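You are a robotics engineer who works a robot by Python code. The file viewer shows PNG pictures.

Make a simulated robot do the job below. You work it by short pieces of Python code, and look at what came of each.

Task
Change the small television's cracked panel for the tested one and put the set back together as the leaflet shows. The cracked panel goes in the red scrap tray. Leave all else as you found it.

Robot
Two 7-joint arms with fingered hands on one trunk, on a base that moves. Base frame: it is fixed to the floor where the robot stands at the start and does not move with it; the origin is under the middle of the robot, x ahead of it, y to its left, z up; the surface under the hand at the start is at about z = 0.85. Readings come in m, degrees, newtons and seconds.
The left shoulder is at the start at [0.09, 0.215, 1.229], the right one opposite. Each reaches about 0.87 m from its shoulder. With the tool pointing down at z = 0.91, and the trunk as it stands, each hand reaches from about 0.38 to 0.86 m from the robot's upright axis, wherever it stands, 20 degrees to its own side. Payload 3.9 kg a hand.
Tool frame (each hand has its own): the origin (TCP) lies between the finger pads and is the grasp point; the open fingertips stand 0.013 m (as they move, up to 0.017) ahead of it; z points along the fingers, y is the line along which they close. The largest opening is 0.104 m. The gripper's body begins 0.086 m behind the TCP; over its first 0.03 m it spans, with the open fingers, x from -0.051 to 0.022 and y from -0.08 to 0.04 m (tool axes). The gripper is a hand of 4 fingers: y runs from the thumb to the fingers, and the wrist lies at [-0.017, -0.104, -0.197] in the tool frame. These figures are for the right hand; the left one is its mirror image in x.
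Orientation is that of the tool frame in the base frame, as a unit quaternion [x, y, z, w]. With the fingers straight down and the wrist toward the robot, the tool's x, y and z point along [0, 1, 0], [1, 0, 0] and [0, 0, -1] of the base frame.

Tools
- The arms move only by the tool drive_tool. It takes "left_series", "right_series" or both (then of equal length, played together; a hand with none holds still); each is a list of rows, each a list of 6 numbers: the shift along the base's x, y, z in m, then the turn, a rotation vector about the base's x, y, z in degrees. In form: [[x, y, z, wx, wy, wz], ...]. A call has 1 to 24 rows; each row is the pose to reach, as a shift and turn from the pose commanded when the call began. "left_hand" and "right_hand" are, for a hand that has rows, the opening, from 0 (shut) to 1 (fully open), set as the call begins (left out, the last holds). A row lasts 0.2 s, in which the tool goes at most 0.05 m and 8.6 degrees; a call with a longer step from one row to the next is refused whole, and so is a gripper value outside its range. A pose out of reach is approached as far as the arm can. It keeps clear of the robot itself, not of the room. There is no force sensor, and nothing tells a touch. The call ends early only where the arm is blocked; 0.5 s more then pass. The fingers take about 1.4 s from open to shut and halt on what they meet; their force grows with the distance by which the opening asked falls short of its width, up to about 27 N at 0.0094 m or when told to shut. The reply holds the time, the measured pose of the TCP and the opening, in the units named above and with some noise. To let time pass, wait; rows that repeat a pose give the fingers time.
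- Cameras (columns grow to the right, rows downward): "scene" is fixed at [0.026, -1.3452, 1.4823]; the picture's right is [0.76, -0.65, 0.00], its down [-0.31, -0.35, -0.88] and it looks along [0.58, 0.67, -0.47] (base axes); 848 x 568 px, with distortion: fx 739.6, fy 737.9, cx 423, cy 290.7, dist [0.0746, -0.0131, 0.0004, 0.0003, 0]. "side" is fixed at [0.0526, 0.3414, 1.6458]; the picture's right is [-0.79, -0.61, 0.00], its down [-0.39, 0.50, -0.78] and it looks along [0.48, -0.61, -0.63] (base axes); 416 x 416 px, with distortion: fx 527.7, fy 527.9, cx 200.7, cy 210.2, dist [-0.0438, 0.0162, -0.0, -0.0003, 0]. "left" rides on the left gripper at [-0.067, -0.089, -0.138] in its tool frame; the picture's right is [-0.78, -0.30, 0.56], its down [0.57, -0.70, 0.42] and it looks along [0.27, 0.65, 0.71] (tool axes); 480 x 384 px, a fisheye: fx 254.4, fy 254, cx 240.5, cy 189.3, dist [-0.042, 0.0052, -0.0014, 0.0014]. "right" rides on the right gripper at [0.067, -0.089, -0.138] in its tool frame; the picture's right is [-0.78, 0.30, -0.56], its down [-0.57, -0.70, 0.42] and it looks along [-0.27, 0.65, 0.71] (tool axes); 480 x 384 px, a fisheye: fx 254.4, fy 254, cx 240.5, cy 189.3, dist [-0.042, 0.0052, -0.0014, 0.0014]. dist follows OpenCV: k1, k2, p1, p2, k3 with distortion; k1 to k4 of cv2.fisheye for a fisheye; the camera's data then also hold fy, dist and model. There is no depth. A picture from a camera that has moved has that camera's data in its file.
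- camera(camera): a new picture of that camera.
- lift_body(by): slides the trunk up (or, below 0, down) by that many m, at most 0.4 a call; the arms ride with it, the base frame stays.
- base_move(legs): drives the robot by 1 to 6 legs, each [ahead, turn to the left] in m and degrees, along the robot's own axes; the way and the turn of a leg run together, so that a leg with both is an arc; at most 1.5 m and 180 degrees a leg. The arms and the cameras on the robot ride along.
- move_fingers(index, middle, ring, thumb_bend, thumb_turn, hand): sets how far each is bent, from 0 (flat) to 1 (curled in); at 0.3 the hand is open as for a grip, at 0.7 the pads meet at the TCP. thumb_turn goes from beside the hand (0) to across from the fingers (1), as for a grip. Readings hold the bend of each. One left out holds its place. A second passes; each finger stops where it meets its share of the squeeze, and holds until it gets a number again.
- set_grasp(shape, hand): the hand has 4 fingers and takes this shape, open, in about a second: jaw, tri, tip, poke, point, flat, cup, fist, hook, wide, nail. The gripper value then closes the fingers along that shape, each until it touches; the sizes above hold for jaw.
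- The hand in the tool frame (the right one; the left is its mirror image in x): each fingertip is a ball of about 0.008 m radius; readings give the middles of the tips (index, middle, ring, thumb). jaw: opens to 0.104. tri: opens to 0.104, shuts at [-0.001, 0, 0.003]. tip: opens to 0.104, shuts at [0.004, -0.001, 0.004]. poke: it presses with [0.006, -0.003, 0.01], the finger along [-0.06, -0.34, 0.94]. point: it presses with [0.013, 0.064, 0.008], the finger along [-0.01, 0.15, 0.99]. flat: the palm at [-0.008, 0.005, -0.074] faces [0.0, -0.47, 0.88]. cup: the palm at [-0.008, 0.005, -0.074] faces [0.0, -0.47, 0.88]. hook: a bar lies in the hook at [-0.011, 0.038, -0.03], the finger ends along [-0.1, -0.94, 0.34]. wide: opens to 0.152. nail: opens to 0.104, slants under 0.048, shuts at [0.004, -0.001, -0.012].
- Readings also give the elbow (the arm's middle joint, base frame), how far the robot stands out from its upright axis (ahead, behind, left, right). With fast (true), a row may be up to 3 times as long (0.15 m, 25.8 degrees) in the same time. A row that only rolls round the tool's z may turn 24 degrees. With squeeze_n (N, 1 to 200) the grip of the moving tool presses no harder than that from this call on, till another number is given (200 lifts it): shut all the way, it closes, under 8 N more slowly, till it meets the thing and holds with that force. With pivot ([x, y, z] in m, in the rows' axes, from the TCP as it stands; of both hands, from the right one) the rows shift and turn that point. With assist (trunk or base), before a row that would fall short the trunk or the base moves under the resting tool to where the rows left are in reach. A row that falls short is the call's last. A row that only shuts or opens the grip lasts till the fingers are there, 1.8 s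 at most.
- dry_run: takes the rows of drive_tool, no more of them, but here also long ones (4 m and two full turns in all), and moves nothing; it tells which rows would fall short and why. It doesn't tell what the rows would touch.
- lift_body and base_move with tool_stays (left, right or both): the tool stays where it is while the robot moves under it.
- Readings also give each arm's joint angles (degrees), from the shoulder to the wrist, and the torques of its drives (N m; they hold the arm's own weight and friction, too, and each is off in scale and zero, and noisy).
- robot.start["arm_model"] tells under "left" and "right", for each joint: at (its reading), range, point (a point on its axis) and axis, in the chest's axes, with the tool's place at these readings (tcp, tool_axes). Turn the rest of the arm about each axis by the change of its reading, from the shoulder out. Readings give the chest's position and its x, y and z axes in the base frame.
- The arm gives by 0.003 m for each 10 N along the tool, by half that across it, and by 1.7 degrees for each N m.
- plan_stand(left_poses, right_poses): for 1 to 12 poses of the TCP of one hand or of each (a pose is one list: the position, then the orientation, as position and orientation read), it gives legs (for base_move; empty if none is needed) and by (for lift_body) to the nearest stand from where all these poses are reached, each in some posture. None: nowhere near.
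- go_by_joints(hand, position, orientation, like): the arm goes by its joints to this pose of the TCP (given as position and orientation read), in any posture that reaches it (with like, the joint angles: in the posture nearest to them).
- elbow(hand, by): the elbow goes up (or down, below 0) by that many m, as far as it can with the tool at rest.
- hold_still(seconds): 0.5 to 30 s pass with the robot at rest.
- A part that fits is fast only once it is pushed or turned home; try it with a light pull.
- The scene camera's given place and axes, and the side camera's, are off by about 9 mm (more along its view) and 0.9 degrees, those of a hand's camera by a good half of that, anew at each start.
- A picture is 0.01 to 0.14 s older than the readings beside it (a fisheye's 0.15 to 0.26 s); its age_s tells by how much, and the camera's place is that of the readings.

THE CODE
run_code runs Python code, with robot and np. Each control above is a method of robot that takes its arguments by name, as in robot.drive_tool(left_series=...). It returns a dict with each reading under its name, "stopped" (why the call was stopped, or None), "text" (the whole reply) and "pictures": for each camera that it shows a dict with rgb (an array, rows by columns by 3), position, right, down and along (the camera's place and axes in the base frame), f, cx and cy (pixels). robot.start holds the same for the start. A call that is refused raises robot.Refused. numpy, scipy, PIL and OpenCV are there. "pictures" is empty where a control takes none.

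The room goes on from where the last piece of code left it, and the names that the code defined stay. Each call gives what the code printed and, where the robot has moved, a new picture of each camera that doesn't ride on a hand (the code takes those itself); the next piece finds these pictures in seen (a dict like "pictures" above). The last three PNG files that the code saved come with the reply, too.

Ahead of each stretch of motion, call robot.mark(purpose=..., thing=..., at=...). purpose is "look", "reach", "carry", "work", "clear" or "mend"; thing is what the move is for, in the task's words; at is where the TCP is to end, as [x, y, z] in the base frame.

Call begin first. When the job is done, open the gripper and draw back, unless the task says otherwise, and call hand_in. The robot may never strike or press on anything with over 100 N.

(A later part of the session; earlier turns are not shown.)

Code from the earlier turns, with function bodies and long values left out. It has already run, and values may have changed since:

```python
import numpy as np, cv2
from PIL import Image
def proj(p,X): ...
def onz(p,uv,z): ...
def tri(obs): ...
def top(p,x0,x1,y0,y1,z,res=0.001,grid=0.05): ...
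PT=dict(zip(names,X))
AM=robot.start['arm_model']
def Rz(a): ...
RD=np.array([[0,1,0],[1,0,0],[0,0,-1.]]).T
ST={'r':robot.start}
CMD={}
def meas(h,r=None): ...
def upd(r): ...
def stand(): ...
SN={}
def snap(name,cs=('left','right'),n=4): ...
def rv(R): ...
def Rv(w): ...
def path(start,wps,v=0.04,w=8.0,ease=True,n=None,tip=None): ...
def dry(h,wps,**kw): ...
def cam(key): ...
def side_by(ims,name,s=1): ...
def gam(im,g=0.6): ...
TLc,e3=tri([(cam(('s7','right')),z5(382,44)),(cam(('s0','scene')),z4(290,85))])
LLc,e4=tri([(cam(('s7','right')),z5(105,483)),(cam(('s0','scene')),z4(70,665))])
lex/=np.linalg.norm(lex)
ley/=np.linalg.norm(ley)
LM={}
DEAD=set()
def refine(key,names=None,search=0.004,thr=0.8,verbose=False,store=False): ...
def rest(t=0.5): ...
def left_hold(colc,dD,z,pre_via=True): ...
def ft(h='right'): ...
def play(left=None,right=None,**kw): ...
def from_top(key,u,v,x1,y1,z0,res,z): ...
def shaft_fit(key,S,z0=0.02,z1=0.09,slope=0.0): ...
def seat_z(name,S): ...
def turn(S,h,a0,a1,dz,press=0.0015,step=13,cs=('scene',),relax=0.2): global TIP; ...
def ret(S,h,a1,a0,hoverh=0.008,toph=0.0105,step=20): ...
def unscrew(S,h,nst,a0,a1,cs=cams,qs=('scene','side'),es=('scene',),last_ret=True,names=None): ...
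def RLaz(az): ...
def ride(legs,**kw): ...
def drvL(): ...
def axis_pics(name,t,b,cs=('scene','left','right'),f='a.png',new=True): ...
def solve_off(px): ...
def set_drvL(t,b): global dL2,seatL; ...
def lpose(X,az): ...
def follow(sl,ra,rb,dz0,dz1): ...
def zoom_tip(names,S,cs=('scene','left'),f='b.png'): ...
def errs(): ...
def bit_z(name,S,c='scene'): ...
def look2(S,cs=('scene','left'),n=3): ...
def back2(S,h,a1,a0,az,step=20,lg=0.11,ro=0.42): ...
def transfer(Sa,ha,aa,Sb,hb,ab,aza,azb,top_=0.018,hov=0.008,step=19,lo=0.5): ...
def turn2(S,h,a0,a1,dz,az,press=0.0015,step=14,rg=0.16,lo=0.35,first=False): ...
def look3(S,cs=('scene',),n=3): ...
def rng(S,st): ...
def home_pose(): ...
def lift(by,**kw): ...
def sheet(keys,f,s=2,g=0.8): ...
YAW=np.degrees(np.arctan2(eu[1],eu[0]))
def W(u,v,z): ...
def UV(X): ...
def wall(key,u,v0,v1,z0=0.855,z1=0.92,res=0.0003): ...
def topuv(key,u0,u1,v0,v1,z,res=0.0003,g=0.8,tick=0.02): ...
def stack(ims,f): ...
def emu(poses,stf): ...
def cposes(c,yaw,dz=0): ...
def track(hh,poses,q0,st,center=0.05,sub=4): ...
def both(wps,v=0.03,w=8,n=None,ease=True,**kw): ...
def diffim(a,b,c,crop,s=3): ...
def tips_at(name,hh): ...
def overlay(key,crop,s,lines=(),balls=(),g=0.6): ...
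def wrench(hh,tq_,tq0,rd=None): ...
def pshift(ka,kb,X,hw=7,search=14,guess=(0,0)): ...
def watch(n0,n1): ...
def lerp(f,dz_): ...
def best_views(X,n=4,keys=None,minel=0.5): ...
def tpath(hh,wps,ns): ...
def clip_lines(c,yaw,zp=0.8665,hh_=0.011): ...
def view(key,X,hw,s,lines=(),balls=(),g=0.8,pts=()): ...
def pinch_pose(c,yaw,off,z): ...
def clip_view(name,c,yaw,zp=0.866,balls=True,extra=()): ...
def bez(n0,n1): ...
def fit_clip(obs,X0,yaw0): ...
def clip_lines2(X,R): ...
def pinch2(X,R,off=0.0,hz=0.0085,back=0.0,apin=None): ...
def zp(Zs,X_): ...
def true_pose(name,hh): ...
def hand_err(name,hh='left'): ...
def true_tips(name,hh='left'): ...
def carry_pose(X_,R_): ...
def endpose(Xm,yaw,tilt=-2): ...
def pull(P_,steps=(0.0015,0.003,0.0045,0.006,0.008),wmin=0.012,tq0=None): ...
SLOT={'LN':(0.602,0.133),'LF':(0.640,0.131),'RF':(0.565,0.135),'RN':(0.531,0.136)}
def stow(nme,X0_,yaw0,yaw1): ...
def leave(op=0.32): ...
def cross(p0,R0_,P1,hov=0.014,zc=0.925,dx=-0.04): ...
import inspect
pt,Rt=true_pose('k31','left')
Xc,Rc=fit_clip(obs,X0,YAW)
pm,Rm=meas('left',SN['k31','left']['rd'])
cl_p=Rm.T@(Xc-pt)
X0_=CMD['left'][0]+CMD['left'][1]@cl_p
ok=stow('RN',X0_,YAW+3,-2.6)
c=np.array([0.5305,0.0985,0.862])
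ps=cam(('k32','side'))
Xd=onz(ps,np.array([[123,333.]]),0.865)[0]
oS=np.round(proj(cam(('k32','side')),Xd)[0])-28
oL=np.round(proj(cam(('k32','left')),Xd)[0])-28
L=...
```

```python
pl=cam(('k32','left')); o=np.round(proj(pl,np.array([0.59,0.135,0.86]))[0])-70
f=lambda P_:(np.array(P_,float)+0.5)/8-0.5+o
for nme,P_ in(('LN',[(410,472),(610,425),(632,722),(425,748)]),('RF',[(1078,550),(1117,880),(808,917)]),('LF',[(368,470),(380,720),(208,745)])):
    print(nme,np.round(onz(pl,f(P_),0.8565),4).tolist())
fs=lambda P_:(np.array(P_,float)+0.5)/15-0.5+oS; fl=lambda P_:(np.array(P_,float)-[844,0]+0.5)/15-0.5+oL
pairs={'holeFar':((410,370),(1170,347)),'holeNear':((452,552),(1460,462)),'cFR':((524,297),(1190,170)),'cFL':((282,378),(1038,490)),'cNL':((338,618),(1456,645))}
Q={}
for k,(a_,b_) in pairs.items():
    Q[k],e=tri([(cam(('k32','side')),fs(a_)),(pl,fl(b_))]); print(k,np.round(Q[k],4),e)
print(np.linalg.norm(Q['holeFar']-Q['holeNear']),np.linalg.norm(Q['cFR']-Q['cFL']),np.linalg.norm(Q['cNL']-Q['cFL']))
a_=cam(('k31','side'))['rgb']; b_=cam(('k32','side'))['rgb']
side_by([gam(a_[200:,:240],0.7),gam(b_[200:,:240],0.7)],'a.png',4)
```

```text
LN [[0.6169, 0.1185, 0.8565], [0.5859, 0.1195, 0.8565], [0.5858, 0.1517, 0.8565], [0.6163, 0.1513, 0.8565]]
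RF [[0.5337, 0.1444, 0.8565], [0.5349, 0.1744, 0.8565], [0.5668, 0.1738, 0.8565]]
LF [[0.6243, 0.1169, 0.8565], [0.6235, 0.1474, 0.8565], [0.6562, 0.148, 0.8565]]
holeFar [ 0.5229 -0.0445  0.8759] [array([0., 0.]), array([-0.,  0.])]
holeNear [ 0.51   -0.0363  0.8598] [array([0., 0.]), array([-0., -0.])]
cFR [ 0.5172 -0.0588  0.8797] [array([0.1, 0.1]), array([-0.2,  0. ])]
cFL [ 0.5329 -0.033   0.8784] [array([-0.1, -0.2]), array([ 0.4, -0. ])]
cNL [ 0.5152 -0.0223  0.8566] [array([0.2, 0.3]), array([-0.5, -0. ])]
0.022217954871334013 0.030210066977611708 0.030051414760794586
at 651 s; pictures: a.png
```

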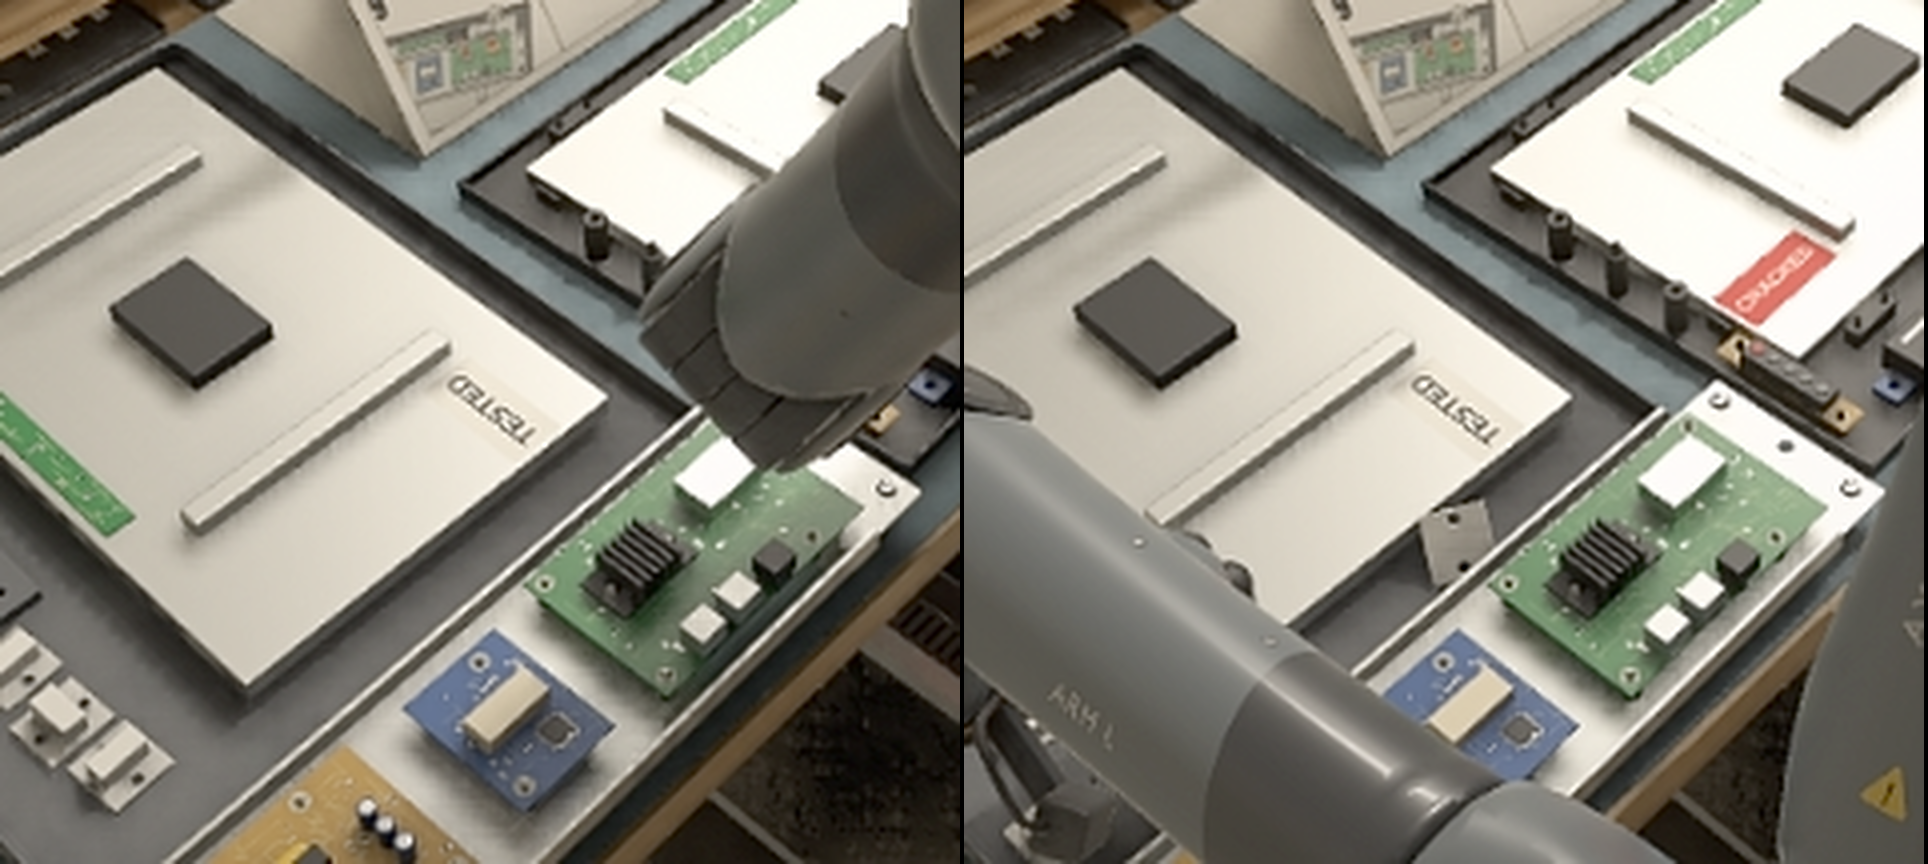

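```python
print([(k,np.round(SN[k]['rd'][k[1]+'_position'],2).tolist()) for k in SN if k[1] in('left','right') and (str(k[0]).startswith('k') or str(k[0]).startswith('c') or str(k[0]).startswith('h'))])
refine(('k32','right'),verbose=True)
c=W(0,0,0.868)
side_by([view(('k32','side'),c,24,13,g=0.6),view(('k32','scene'),c,30,10,g=0.6),view(('k14','left'),c,50,6,g=0.6)],'a.png')
c2=np.array([0.72,-0.039,0.87])
side_by([view(('k32','side'),c2,28,12,g=0.6),view(('k32','scene'),c2,28,12,g=0.6),view(('k17','left'),c2,50,6,g=0.6)],'b.png')
side_by([gam(cam(k)['rgb'],0.7) for k in(('k14','left'),('k22','left'))],'c.png',2)
```

```text
[(('h1', 'left'), [0.6, -0.17, 0.95]), (('h1', 'right'), [0.53, -0.21, 1.05]), (('h2', 'left'), [0.6, -0.17, 0.95]), (('h2', 'right'), [0.54, -0.21, 1.05]), (('h3', 'left'), [0.6, -0.17, 0.95]), (('h3', 'right'), [0.53, -0.21, 1.04]), (('h4', 'left'), [0.6, -0.17, 0.95]), (('h4', 'right'), [0.54, -0.21, 1.05]), (('h5', 'left'), [0.6, -0.17, 0.95]), (('h5', 'right'), [0.54, -0.21, 1.05]), (('h6', 'left'), [0.6, -0.17, 0.95]), (('h6', 'right'), [0.54, -0.21, 1.05]), (('h7', 'left'), [0.6, -0.17, 0.95]), (('h7', 'right'), [0.54, -0.21, 1.05]), (('h8', 'left'), [0.6, -0.17, 0.95]), (('h8', 'right'), [0.54, -0.21, 1.05]), (('h9', 'left'), [0.6, -0.17, 0.95]), (('h9', 'right'), [0.54, -0.21, 1.05]), (('h10', 'left'), [0.6, -0.17, 0.95]), (('h10', 'right'), [0.54, -0.21, 1.05]), (('h11', 'left'), [0.6, -0.17, 0.95]), (('h11', 'right'), [0.54, -0.21, 1.05]), (('h12', 'left'), [0.6, -0.17, 0.95]), (('h12', 'right'), [0.54, -0.22, 1.06]), (('h13', 'left'), [0.6, -0.17, 0.95]), (('h13', 'right'), [0.54, -0.22, 1.06]), (('h14', 'left'), [0.6, -0.17, 0.95]), (('h14', 'right'), [0.54, -0.22, 1.06]), (('h15', 'left'), [0.6, -0.17, 0.95]), (('h15', 'right'), [0.54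, -0.22, 1.05]), (('h16', 'left'), [0.6, -0.17, 0.95]), (('h16', 'right'), [0.54, -0.21, 1.05]), (('h18', 'left'), [0.6, -0.17, 0.95]), (('h18', 'right'), [0.54, -0.21, 1.06]), (('h21', 'left'), [0.6, -0.17, 0.95]), (('h21', 'right'), [0.54, -0.21, 1.06]), (('h22', 'left'), [0.67, -0.16, 0.96]), (('h22', 'right'), [0.62, -0.21, 1.05]), (('h25', 'left'), [0.67, -0.16, 0.96]), (('h25', 'right'), [0.62, -0.21, 1.05]), (('h28', 'left'), [0.67, -0.16, 0.96]), (('h28', 'right'), [0.62, -0.22, 1.05]), (('h31', 'left'), [0.67, -0.16, 0.96]), (('h31', 'right'), [0.62, -0.22, 1.05]), (('h32', 'left'), [0.67, -0.16, 0.96]), (('h32', 'right'), [0.62, -0.22, 1.05]), (('h33', 'left'), [0.67, -0.16, 0.96]), (('h34', 'left'), [0.67, -0.16, 0.96]), (('h35', 'left'), [0.67, -0.16, 0.95]), (('h35', 'right'), [0.62, -0.22, 1.05]), (('h36', 'left'), [0.67, -0.16, 0.96]), (('h37', 'left'), [0.67, -0.16, 0.96]), (('h38', 'left'), [0.67, -0.16, 0.96]), (('h38', 'right'), [0.62, -0.22, 1.05]), (('h39', 'left'), [0.67, -0.16, 0.96]), (('h40', 'left'), [0.67, -0.16, 0.96]), (('h41', 'left'), [0.67, -0.16, 0.96]), (('h41', 'right'), [0.62, -0.22, 1.05]), (('h42', 'left'), [0.67, -0.16, 0.96]), (('h43', 'left'), [0.67, -0.16, 0.96]), (('h44', 'left'), [0.67, -0.16, 0.96]), (('h44', 'right'), [0.62, -0.22, 1.05]), (('h45', 'left'), [0.65, -0.14, 1.03]), (('h45', 'right'), [0.61, -0.62, 1.05]), (('h46', 'right'), [0.61, -0.62, 1.04]), (('h47', 'right'), [0.61, -0.62, 1.04]), (('h49', 'right'), [0.61, -0.62, 1.04]), (('h50', 'right'), [0.61, -0.62, 1.04]), (('h52', 'right'), [0.61, -0.62, 1.04]), (('h53', 'left'), [0.61, -0.61, 1.0]), (('h54', 'left'), [0.61, -0.61, 1.0]), (('h55', 'left'), [0.61, -0.61, 1.0]), (('h56', 'left'), [0.61, -0.61, 1.0]), (('h57', 'left'), [0.6, -0.61, 1.0]), (('h58', 'left'),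 [0.61, -0.61, 1.0]), (('h59', 'left'), [0.61, -0.61, 1.0]), (('h60', 'left'), [0.61, -0.61, 1.0]), (('h61', 'left'), [0.61, -0.61, 1.0]), (('h62', 'left'), [0.52, -0.6, 1.01]), (('h63', 'left'), [0.52, -0.6, 1.0]), (('c1', 'left'), [0.57, -0.28, 0.94]), (('c1', 'right'), [0.57, -0.54, 0.94]), (('c2', 'left'), [0.57, -0.28, 0.88]), (('c2', 'right'), [0.56, -0.54, 0.89]), (('c3', 'left'), [0.57, -0.28, 0.89]), (('c3', 'right'), [0.57, -0.54, 0.89]), (('c4', 'left'), [0.57, -0.28, 0.9]), (('c4', 'right'), [0.57, -0.54, 0.9]), (('c5', 'left'), [0.57, -0.28, 0.88]), (('c5', 'right'), [0.57, -0.54, 0.88]), (('c6', 'left'), [0.58, -0.28, 0.88]), (('c6', 'right'), [0.57, -0.54, 0.88]), (('c8', 'left'), [0.58, -0.28, 0.89]), (('c8', 'right'), [0.57, -0.54, 0.89]), (('c9', 'left'), [0.46, 0.15, 0.88]), (('c9', 'right'), [0.44, -0.11, 0.88]), (('c11', 'left'), [0.46, 0.15, 0.86]), (('c11', 'right'), [0.44, -0.11, 0.87]), (('k1', 'left'), [0.46, -0.28, 0.97]), (('k1', 'right'), [0.38, -0.7, 1.02]), (('k2', 'left'), [0.47, -0.27, 0.9]), (('k3', 'left'), [0.47, -0.27, 0.88]), (('k4', 'left'), [0.47, -0.27, 0.88]), (('k6', 'left'), [0.47, -0.27, 0.91]), (('k6', 'right'), [0.38, -0.7, 1.02]), (('k7', 'left'), [0.45, -0.24, 0.9]), (('k8', 'left'), [0.45, -0.24, 0.9]), (('k9', 'left'), [0.45, -0.24, 0.89]), (('k10', 'left'), [0.45, -0.24, 0.88]), (('k11', 'left'), [0.45, -0.24, 0.89]), (('k12', 'left'), [0.6, 0.13, 0.88]), (('k13', 'left'), [0.6, 0.13, 0.89]), (('k14', 'left'), [0.69, -0.27, 0.89]), (('k15', 'left'), [0.69, -0.27, 0.88]), (('k16', 'left'), [0.69, -0.27, 0.89]), (('k17', 'left'), [0.65, 0.13, 0.87]), (('k18', 'left'), [0.68, -0.55, 0.89]), (('k19', 'left'), [0.68, -0.54, 0.88]), (('k20', 'left'), [0.68, -0.54, 0.88]), (('k21', 'left'), [0.68, -0.54, 0.89]), (('k22', 'left'),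 [0.57, 0.06, 0.93]), (('k23', 'left'), [0.45, -0.54, 0.89]), (('k23', 'right'), [0.38, -0.7, 1.02]), (('k24', 'left'), [0.45, -0.54, 0.88]), (('k24', 'right'), [0.38, -0.7, 1.02]), (('k25', 'left'), [0.45, -0.54, 0.88]), (('k25', 'right'), [0.38, -0.7, 1.02]), (('k26', 'left'), [0.45, -0.54, 0.88]), (('k26', 'right'), [0.38, -0.7, 1.02]), (('k27', 'left'), [0.45, -0.54, 0.88]), (('k27', 'right'), [0.38, -0.7, 1.02]), (('k28', 'left'), [0.45, -0.54, 0.88]), (('k28', 'right'), [0.38, -0.7, 1.02]), (('k29', 'left'), [0.45, -0.54, 0.88]), (('k30', 'left'), [0.45, -0.54, 0.88]), (('k31', 'left'), [0.45, -0.54, 0.91]), (('k32', 'left'), [0.53, 0.1, 0.88]), (('k32', 'right'), [0.38, -0.7, 1.02])]
('k32', 'right') 6 [-0.9 -0.2  0.5] [-0.03  0.03 -0.04] med 0.15
at 651 s; pictures: a.png, b.png, c.png
```

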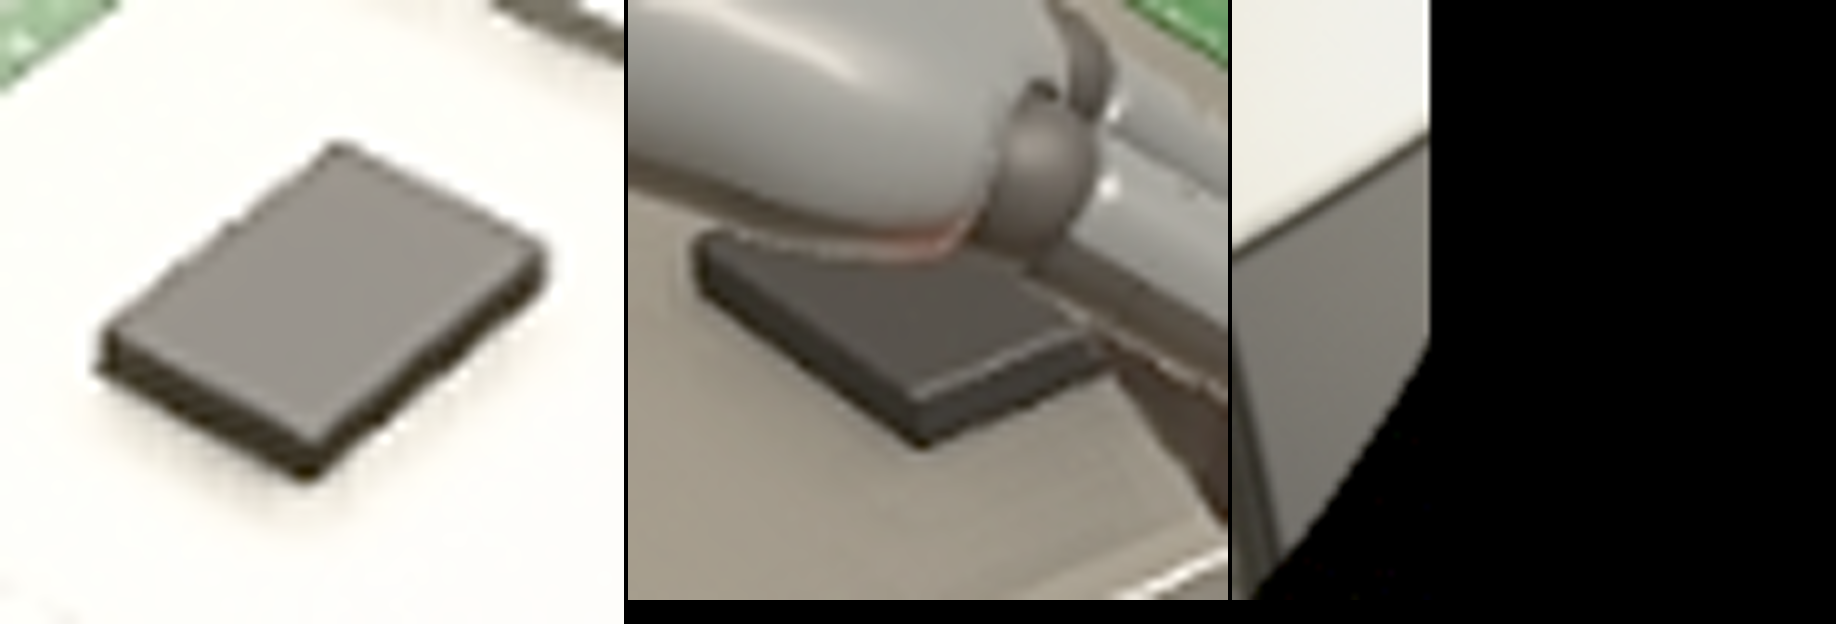

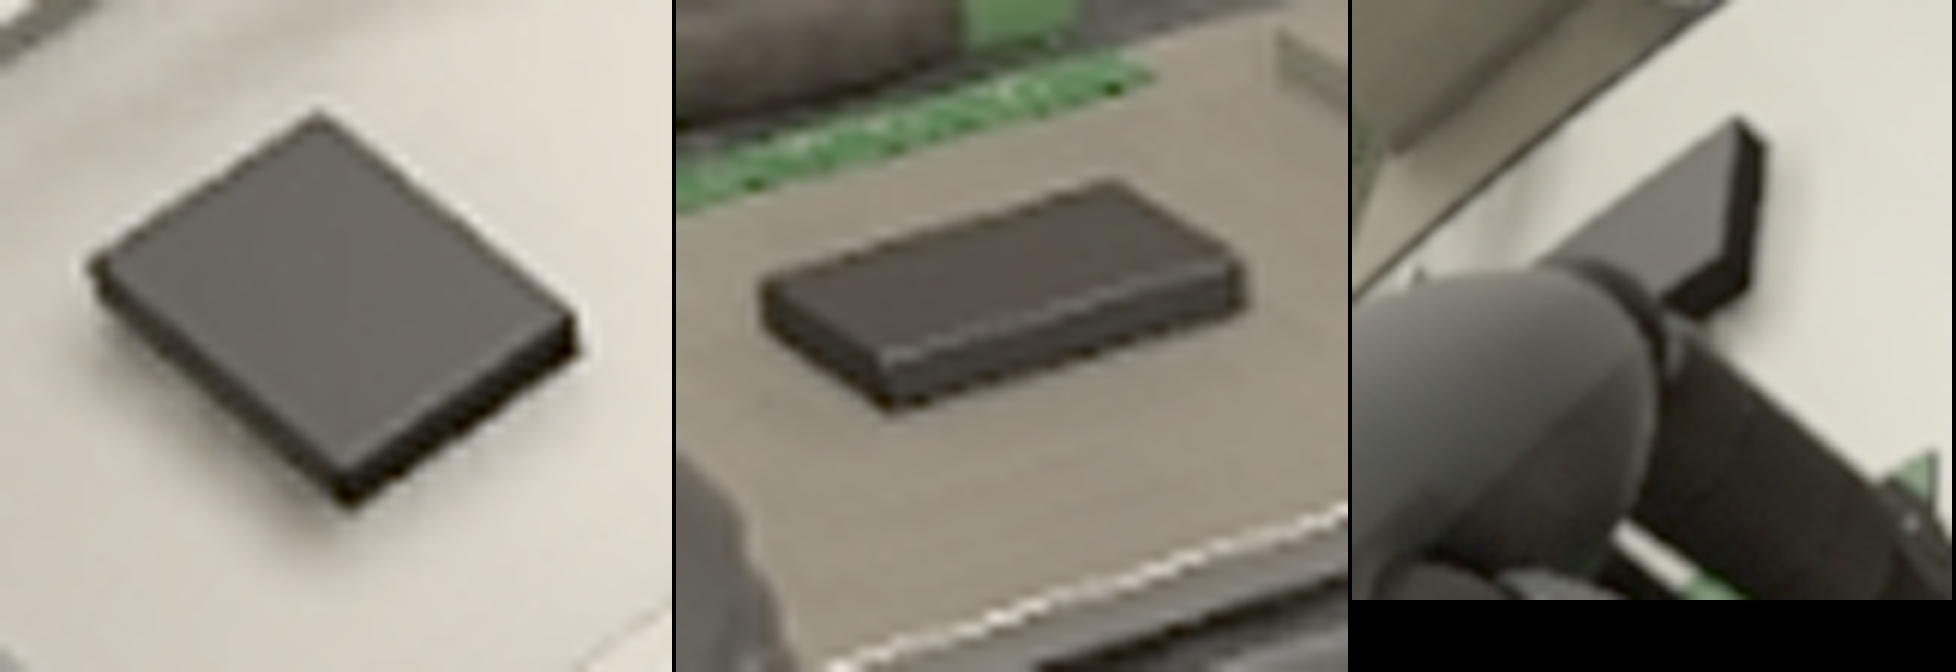

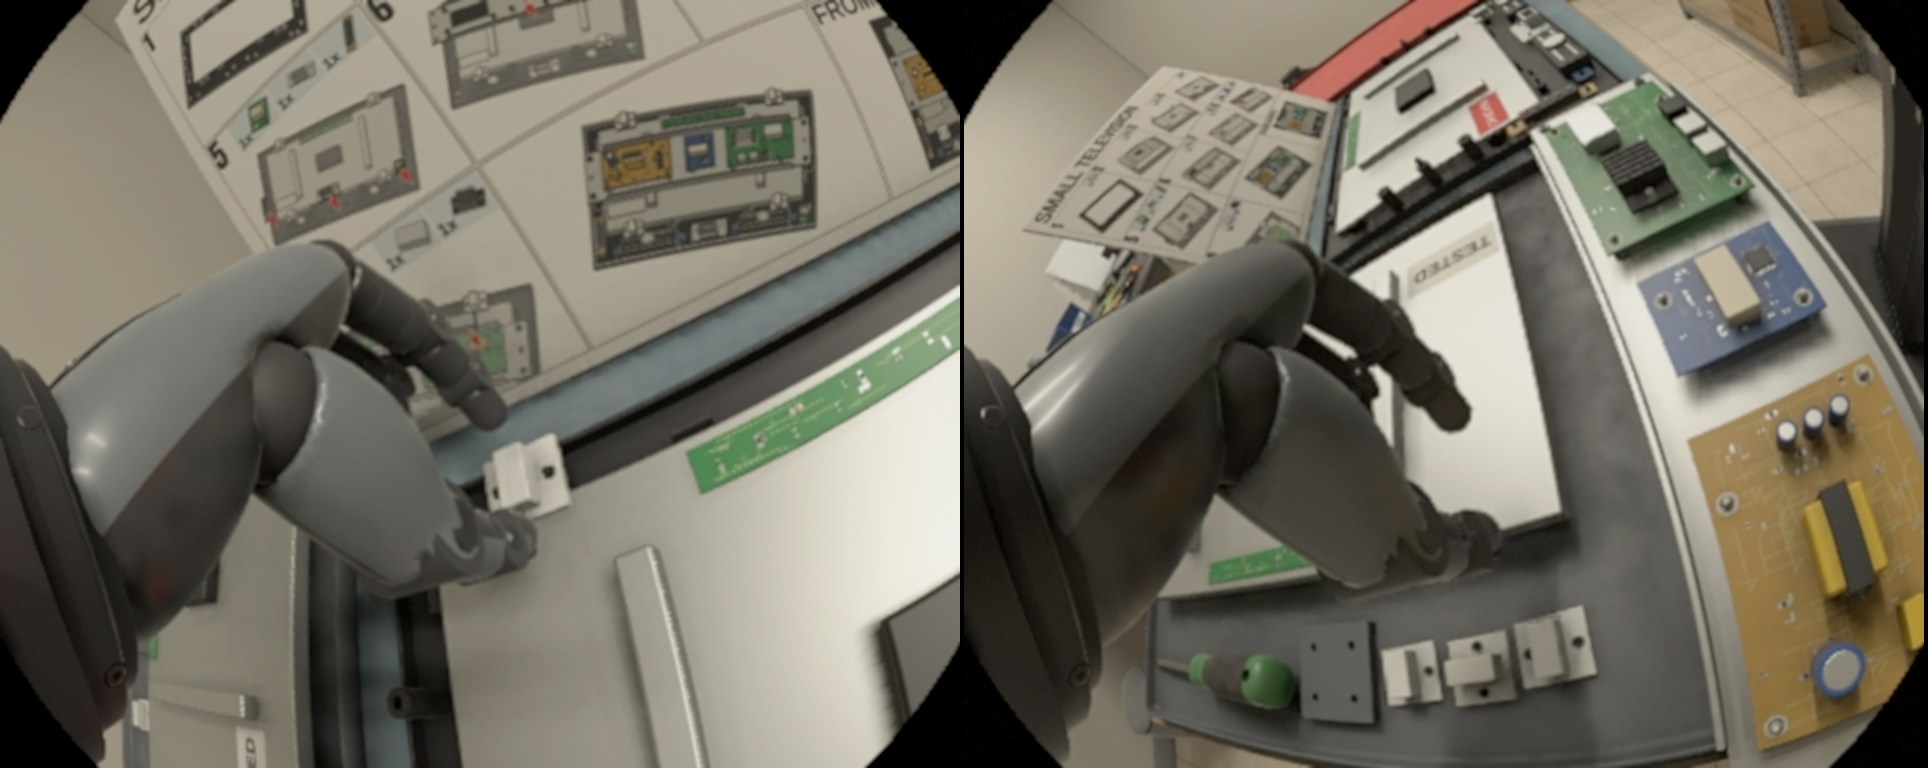

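```python
def unv(key,X,hw,s,xo=0):
    o=np.round(proj(cam(key),np.array(X))[0])-hw
    return lambda P_:(cam(key),(np.array(P_,float)-[xo,0]+0.5)/s-0.5+o)
for k in(('k17','left'),('k22','left'),('k14','left')): refine(k,verbose=True)
A_=unv(('k32','side'),c2,28,12); B_=unv(('k32','scene'),c2,28,12,676); C_=unv(('k17','left'),c2,50,6,1352)
for n,ob in {'NRtop':[A_((575,315)),B_((885,362)),C_((1738,118))],'NRbot':[A_((580,352)),B_((888,412)),C_((1768,145))],'NLtop':[A_((350,470)),B_((760,285)),C_((1725,258))],'NLbot':[A_((352,512)),B_((762,330)),C_((1752,288))],'FRtop':[A_((320,110)),B_((1243,255))],'FLtop':[A_((88,265)),B_((1115,178))]}.items():
    X,e=tri(ob); print(n,np.round(X,4),e)
A_=unv(('k32','side'),c,24,13); B_=unv(('k32','scene'),c,30,10,628)
for n,ob in {'NRtop':[A_((548,245)),B_((918,398))],'NRbot':[A_((548,285)),B_((920,450))],'NLtop':[A_((312,445)),B_((695,240))],'NLbot':[A_((308,487)),B_((698,290))],'FRtop':[A_((338,140)),B_((1095,325))]}.items():
    X,e=tri(ob); print(n,UV(X),e)
print(UV(onz(*A_((103,328)),0.873)[0]) if False else '')
Image.fromarray(np.concatenate([topuv(('k32','side'),-0.13,0.13,-0.21,0.21,0.873,res=0.0005),topuv(('k32','right'),-0.13,0.13,-0.21,0.21,0.873,res=0.0005)],1)).save('a.png')
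```

```text
('k17', 'left') 13 [-0.1  0.4  0.7] [ 0.05 -0.08 -0.03] med 0.09
('k22', 'left') 6 [-0.   1.9 -0.5] [ 0.15  0.01 -0.06] med 0.18
('k14', 'left') 6 [ 0.8 -0.6 -1.6] [ 0.05 -0.    0.06] med 0.17
NRtop [ 0.6847 -0.0592  0.8833] [array([-0.3, -0.3]), array([-0.1,  0.1]), array([ 0.3, -0.1])]
NRbot [ 0.6845 -0.0588  0.8743] [array([-0.1, -0. ]), array([ 0.1, -0. ]), array([ 0.2, -0.1])]
NLtop [ 0.6865 -0.0145  0.8831] [array([-0.1,  0. ]), array([-0.1,  0.2]), array([-0.4, -0.3])]
NLbot [ 0.6865 -0.0131  0.8747] [array([-0.1, -0.1]), array([0., 0.]), array([ 0.2, -0.1])]
FRtop [ 0.7525 -0.0633  0.8844] [array([-0.1, -0.1]), array([-0.1,  0.1])]
FLtop [ 0.7552 -0.0168  0.884 ] [array([-0.2, -0.3]), array([-0.2,  0.3])]
NRtop [-0.0226 -0.0344  0.8743] [array([-0.1, -0.1]), array([-0.1,  0.2])]
NRbot [-0.0232 -0.0345  0.8651] [array([-0., -0.]), array([-0. ,  0.1])]
NLtop [-0.0232  0.034   0.8743] [array([-0.2, -0.2]), array([-0.2,  0.3])]
NLbot [-0.0233  0.0345  0.8649] [array([-0.1, -0.1]), array([-0.1,  0.1])]
FRtop [ 0.017  -0.0302  0.8748] [array([1.2, 1.7]), array([ 1.8, -2.3])]

at 651 s; pictures: a.png
```

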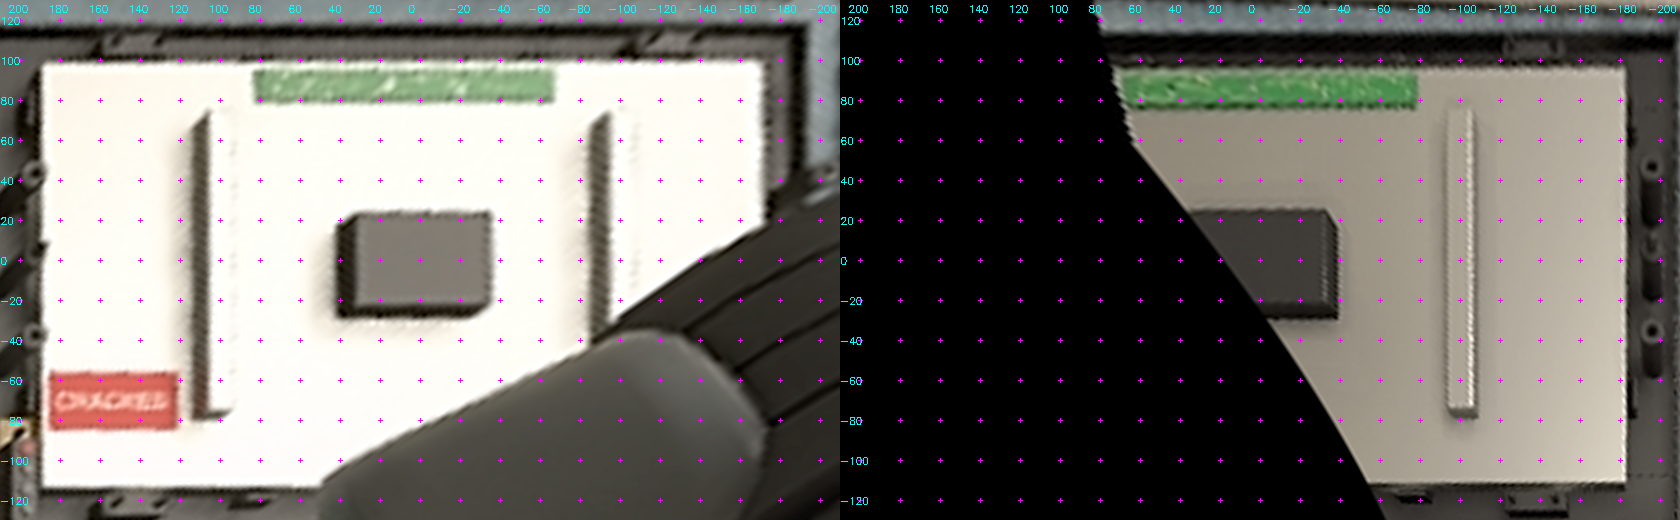

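```python
Image.fromarray(top(cam(('k32','scene')),0.34,1.0,-1.08,-0.5,0.862,res=0.0008)).save('a.png')
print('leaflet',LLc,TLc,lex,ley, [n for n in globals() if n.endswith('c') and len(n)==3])
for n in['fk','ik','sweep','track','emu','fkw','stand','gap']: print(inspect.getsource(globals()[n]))
print({n:(LM[n]['grp'],np.round(PT[n],4).tolist()) for n in LM if LM[n]['grp'] not in DEAD and LM[n]['grp']!='fix'})
print(sum(LM[n]['grp']=='fix' for n in LM))
```

```text
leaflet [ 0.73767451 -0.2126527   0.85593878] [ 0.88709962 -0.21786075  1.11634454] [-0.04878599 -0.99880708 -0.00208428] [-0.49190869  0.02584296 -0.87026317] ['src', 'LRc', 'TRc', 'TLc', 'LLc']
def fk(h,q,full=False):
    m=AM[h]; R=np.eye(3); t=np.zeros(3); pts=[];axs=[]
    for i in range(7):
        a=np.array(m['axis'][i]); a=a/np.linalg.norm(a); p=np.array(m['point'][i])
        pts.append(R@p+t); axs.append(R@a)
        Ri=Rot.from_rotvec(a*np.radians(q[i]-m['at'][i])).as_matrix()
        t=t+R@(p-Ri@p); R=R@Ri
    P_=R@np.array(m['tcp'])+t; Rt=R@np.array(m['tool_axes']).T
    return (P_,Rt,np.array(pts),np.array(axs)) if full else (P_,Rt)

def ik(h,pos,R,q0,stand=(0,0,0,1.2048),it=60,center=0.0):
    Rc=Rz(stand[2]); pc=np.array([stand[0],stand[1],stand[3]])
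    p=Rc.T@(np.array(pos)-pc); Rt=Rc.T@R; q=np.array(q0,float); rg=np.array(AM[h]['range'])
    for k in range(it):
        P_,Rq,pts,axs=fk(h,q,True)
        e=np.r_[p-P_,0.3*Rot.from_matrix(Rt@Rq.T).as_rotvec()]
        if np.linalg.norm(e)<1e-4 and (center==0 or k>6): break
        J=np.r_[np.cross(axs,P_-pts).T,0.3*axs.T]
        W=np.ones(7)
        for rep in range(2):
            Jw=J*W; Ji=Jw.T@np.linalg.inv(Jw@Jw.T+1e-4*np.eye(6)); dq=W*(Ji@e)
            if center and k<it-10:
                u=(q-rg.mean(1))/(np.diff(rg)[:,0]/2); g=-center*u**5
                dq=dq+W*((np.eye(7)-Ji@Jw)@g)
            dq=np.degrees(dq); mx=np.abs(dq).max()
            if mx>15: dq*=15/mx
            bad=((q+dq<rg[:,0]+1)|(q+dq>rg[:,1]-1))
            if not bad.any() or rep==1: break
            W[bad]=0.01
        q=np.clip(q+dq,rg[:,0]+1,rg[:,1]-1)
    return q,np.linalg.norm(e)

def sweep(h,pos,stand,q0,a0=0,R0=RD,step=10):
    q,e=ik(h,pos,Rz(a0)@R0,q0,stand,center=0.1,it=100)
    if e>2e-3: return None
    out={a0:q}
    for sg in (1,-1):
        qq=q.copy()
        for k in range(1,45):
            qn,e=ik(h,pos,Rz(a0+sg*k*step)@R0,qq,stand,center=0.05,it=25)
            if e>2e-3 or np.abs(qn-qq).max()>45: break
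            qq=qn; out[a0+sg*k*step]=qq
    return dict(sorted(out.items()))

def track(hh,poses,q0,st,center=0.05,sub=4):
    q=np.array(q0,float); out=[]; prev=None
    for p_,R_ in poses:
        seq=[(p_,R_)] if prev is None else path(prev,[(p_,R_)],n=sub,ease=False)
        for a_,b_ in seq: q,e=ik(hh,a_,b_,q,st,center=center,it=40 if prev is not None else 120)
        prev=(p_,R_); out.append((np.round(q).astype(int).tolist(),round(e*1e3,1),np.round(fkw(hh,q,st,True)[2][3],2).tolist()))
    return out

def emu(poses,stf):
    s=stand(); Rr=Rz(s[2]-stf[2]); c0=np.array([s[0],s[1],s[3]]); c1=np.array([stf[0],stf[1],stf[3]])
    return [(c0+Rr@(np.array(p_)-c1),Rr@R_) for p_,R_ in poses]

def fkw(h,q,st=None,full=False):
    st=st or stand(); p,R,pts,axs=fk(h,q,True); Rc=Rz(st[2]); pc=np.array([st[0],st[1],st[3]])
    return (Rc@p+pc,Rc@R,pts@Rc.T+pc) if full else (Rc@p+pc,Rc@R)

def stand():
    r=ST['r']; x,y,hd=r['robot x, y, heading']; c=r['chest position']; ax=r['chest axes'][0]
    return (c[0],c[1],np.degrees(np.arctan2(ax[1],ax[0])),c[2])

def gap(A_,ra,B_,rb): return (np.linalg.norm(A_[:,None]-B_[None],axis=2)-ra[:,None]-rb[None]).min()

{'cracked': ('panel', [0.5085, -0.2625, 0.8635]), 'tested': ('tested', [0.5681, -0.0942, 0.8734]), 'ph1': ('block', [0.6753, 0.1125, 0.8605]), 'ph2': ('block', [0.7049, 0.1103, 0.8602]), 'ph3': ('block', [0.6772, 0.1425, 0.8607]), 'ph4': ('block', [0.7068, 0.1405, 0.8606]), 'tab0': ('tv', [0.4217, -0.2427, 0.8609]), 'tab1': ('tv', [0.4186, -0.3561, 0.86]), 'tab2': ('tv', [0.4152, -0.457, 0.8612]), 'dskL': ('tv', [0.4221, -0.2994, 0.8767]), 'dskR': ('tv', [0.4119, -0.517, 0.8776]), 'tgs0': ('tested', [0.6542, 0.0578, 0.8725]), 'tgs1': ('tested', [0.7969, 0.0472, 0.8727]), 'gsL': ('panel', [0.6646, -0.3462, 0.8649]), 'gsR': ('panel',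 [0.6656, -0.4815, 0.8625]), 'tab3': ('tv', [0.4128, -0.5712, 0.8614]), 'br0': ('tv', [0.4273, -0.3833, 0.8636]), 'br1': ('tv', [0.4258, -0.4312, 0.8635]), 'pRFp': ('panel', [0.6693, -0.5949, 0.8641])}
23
at 651 s; pictures: a.png
```

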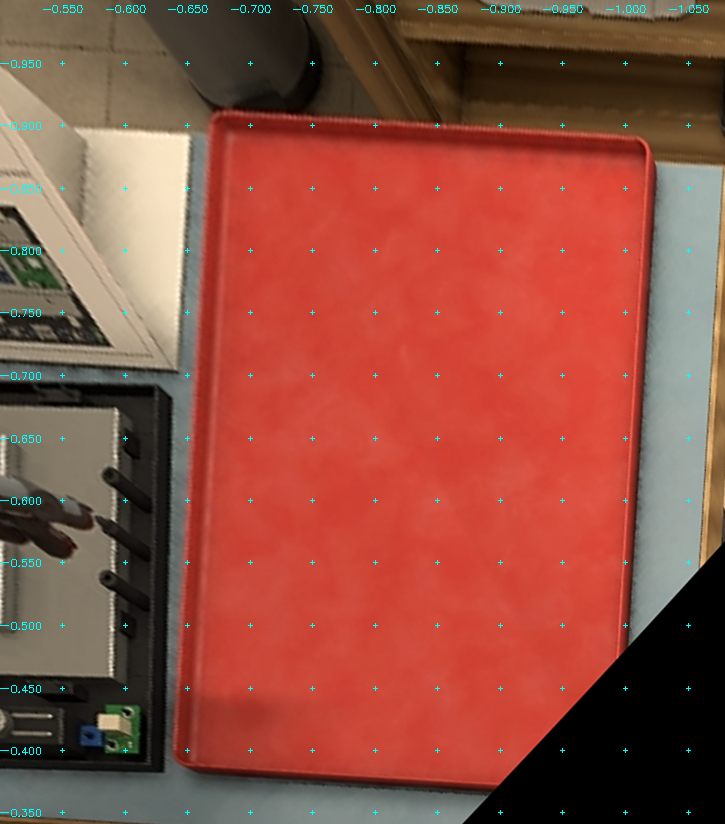

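```python
PH=(0.1062,0.182)
def panel_pts(P_,R_,th=0.010):
    e=[(a_,b_) for a_ in(-1,1) for b_ in np.linspace(-1,1,25)]+[(a_,b_) for b_ in(-1,1) for a_ in np.linspace(-1,1,15)]
    return np.array([np.array(P_)+R_@[a_*PH[0],b_*PH[1],z] for a_,b_ in e for z in(0,-th)])
def leaf_clear(Pn):
    nl=np.cross(ley,lex); dl=(Pn-LLc)@nl; a=(Pn-TLc)@lex; b=(Pn-TLc)@ley
    out=np.hypot(np.maximum(0,np.maximum(-a,a-0.425)),np.maximum(0,-b)); return np.hypot(np.maximum(dl,0),out).min()
PGp=np.array([-0.004,0,0.015]); PGR=RD.T.copy()   # panel top centre and axes in the tool frame
def ppose(P_,yaw,R_=None):
    R=(Rz(yaw) if R_ is None else R_)@PGR.T; return np.array(P_,float)-R@PGp,R
P0=W(0,0,0.865); PR=np.array([0.60,-0.805,0.865])
wp=[(P0+[0,0,0.012],YAW),(P0+[-0.002,0,0.05],YAW),((0.535,-0.50,0.93),-8),((0.505,-0.62,0.935),-35),((0.52,-0.73,0.93),-68),((0.58,-0.795,0.91),-90),(PR+[0,0,0.02],-93),(PR,-93)]
S_=path(ppose(P0,YAW),[ppose(*w) for w in wp],v=0.02,w=4,ease=False,tip=PGp)
print([round(leaf_clear(panel_pts(p_+R_@PGp,R_@PGR)),3) for p_,R_ in S_])
r=dry('right',[ppose(P0+[0,0,0.04],YAW),ppose(P0,YAW)]+[ppose(*w) for w in wp])
for t_ in track('right',[CMD['right'],ppose(P0+[0,0,0.04],YAW),ppose(P0,YAW)]+[ppose(*w) for w in wp],ST['r']['right_joint angles'],stand()): print(t_)
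print(AM['right']['range'])
```

```text
[np.float64(0.052), np.float64(0.063), np.float64(0.073), np.float64(0.079), np.float64(0.082), np.float64(0.085), np.float64(0.088), np.float64(0.085), np.float64(0.079), np.float64(0.073), np.float64(0.068), np.float64(0.064), np.float64(0.06), np.float64(0.057), np.float64(0.051), np.float64(0.044), np.float64(0.037), np.float64(0.032), np.float64(0.036), np.float64(0.047), np.float64(0.055), np.float64(0.06), np.float64(0.06), np.float64(0.051), np.float64(0.039), np.float64(0.025), np.float64(0.023), np.float64(0.046), np.float64(0.06), np.float64(0.07), np.float64(0.07)]
every row is in reach
right fingertips at the last pose, as now bent (base frame): [[0.613, -0.868, 0.879], [0.589, -0.871, 0.877], [0.562, -0.886, 0.891], [0.605, -0.74, 0.881]]
([-9, 42, -8, 139, 23, -82, 33], np.float64(0.0), [-0.05, -0.66, 1.08])
([26, 15, -56, 101, 5, -74, 44], np.float64(0.0), [0.17, -0.59, 1.05])
([25, 15, -59, 96, 3, -68, 47], np.float64(0.0), [0.16, -0.59, 1.05])
([26, 16, -59, 98, 4, -69, 47], np.float64(0.0), [0.17, -0.6, 1.05])
([28, 17, -58, 104, 7, -75, 47], np.float64(0.0), [0.17, -0.6, 1.06])
([22, 29, -51, 114, 10, -76, 47], np.float64(0.0), [0.12, -0.65, 1.07])
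([16, 34, -40, 115, 4, -84, 61], np.float64(0.0), [0.09, -0.66, 1.07])
([22, 28, -32, 98, 0, -93, 78], np.float64(0.0), [0.13, -0.65, 1.07])
([40, 19, -30, 63, -1, -91, 91], np.float64(0.0), [0.22, -0.63, 1.11])
([46, 16, -31, 47, 0, -84, 95], np.float64(0.0), [0.26, -0.62, 1.13])
([47, 14, -32, 42, 0, -81, 96], np.float64(0.0), [0.26, -0.61, 1.13])
[[-66.0, 170.0], [-23.0, 147.0], [-147.0, 147.0], [2.0, 144.0], [-164.0, 164.0], [-115.0, 115.0], [-172.0, 172.0]]
at 651 s; pictures: scene, side
```

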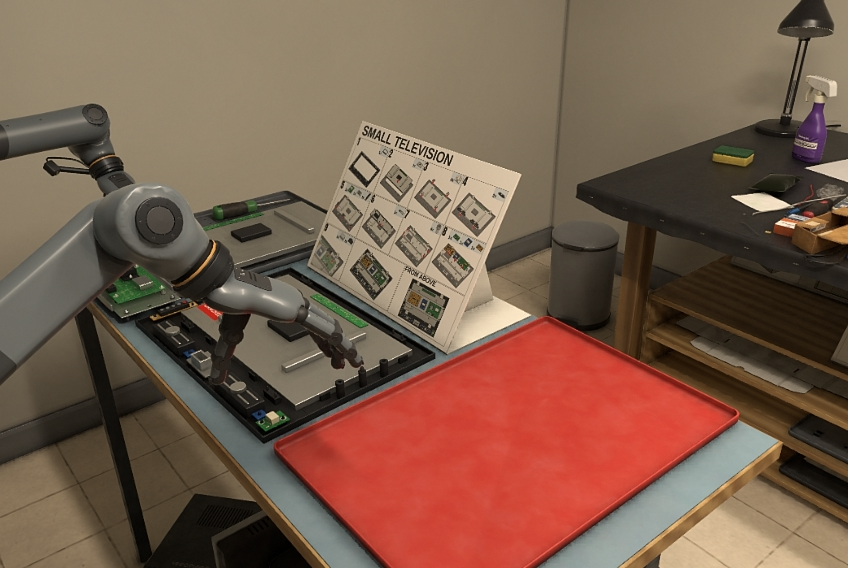

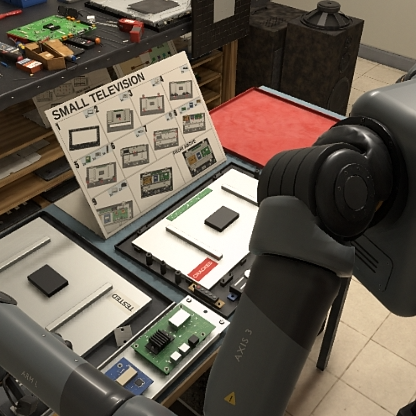

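```python
HV=ppose(P0+[0,0,0.022],YAW)
robot.mark(purpose='reach',thing='cracked panel',at=[float(v) for v in ppose(P0,YAW)[0]])
upd(robot.set_grasp(shape='jaw',hand='right'))
pL,RL_=CMD['left']
sr=path(CMD['right'],[ppose(P0+[-0.02,-0.03,0.075],YAW-3),ppose(P0+[0,0,0.045],YAW),HV],v=0.035,w=6)
sl=path(CMD['left'],[(pL+[0,0,0.05],RL_),(pL+[-0.02,0.01,0.13],RL_)],n=len(sr))
r=play(left=sl,right=sr,rh=0.62,lh=0.3,squeeze_n=200); rest(); errs(); ft('right')
snap('p1',cs=('right','left','scene','side'))
refine(('p1','right'),verbose=True)
print(hand_err('p1','right')); T_=true_tips('p1','right'); print([UV(t_) for t_ in T_])
side_by([view(('p1','right'),W(0,0,0.875),80,5,balls=T_),view(('p1','scene'),W(0,0,0.885),50,8,balls=T_)],'a.png')
side_by([gam(cam(k)['rgb'],0.7) for k in(('p1','left'),('p1','right'))],'b.png',2)
```

```text
left [0.5065 0.1074 1.0071] w 0.0287 q [-41.5, 41.7, 51.0, 116.9, 101.2, -96.2, -69.8]  err mm [-0.7 -0.6 -0.3] deg [-0.43 -0.06 -0.26]
right [ 0.5688 -0.4071  0.9014] w 0.0632 q [23.3, 13.5, -55.3, 99.1, 2.1, -71.3, 43.2]  err mm [-0.7  0.  -0.6] deg [-0.08 -0.08 -0.01]
t 655.8 stand [  0.0789  -0.2592 -24.6891   1.3018]
left err [-0.6 -0.5 -0.3] rot [-0.4 -0.1 -0.4] w 0.0287  right err [-0.6  0.  -0.5] rot [-0.1 -0.1 -0. ] w 0.0632  
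[[10.5, 40.2, 4.3], [-11.3, 40.6, 3.9], [-32.4, 41.3, 0.7], [0.4, -41.1, 2.5]] [0.45, 0.45, 0.45, 0.46, 0.99] 0.0632
('p1', 'right') 12 [-0.8 -0.8 -0. ] [-0.02  0.05  0.01] med 0.1
[-0.00145935 -0.00081423 -0.00057777]
[array([0.0388, 0.0136, 0.8971]), array([ 0.0392, -0.0082,  0.8976]), array([ 0.0399, -0.0293,  0.9008]), array([-0.0425,  0.0035,  0.8989])]
at 656 s; pictures: scene, side, a.png, b.png
```

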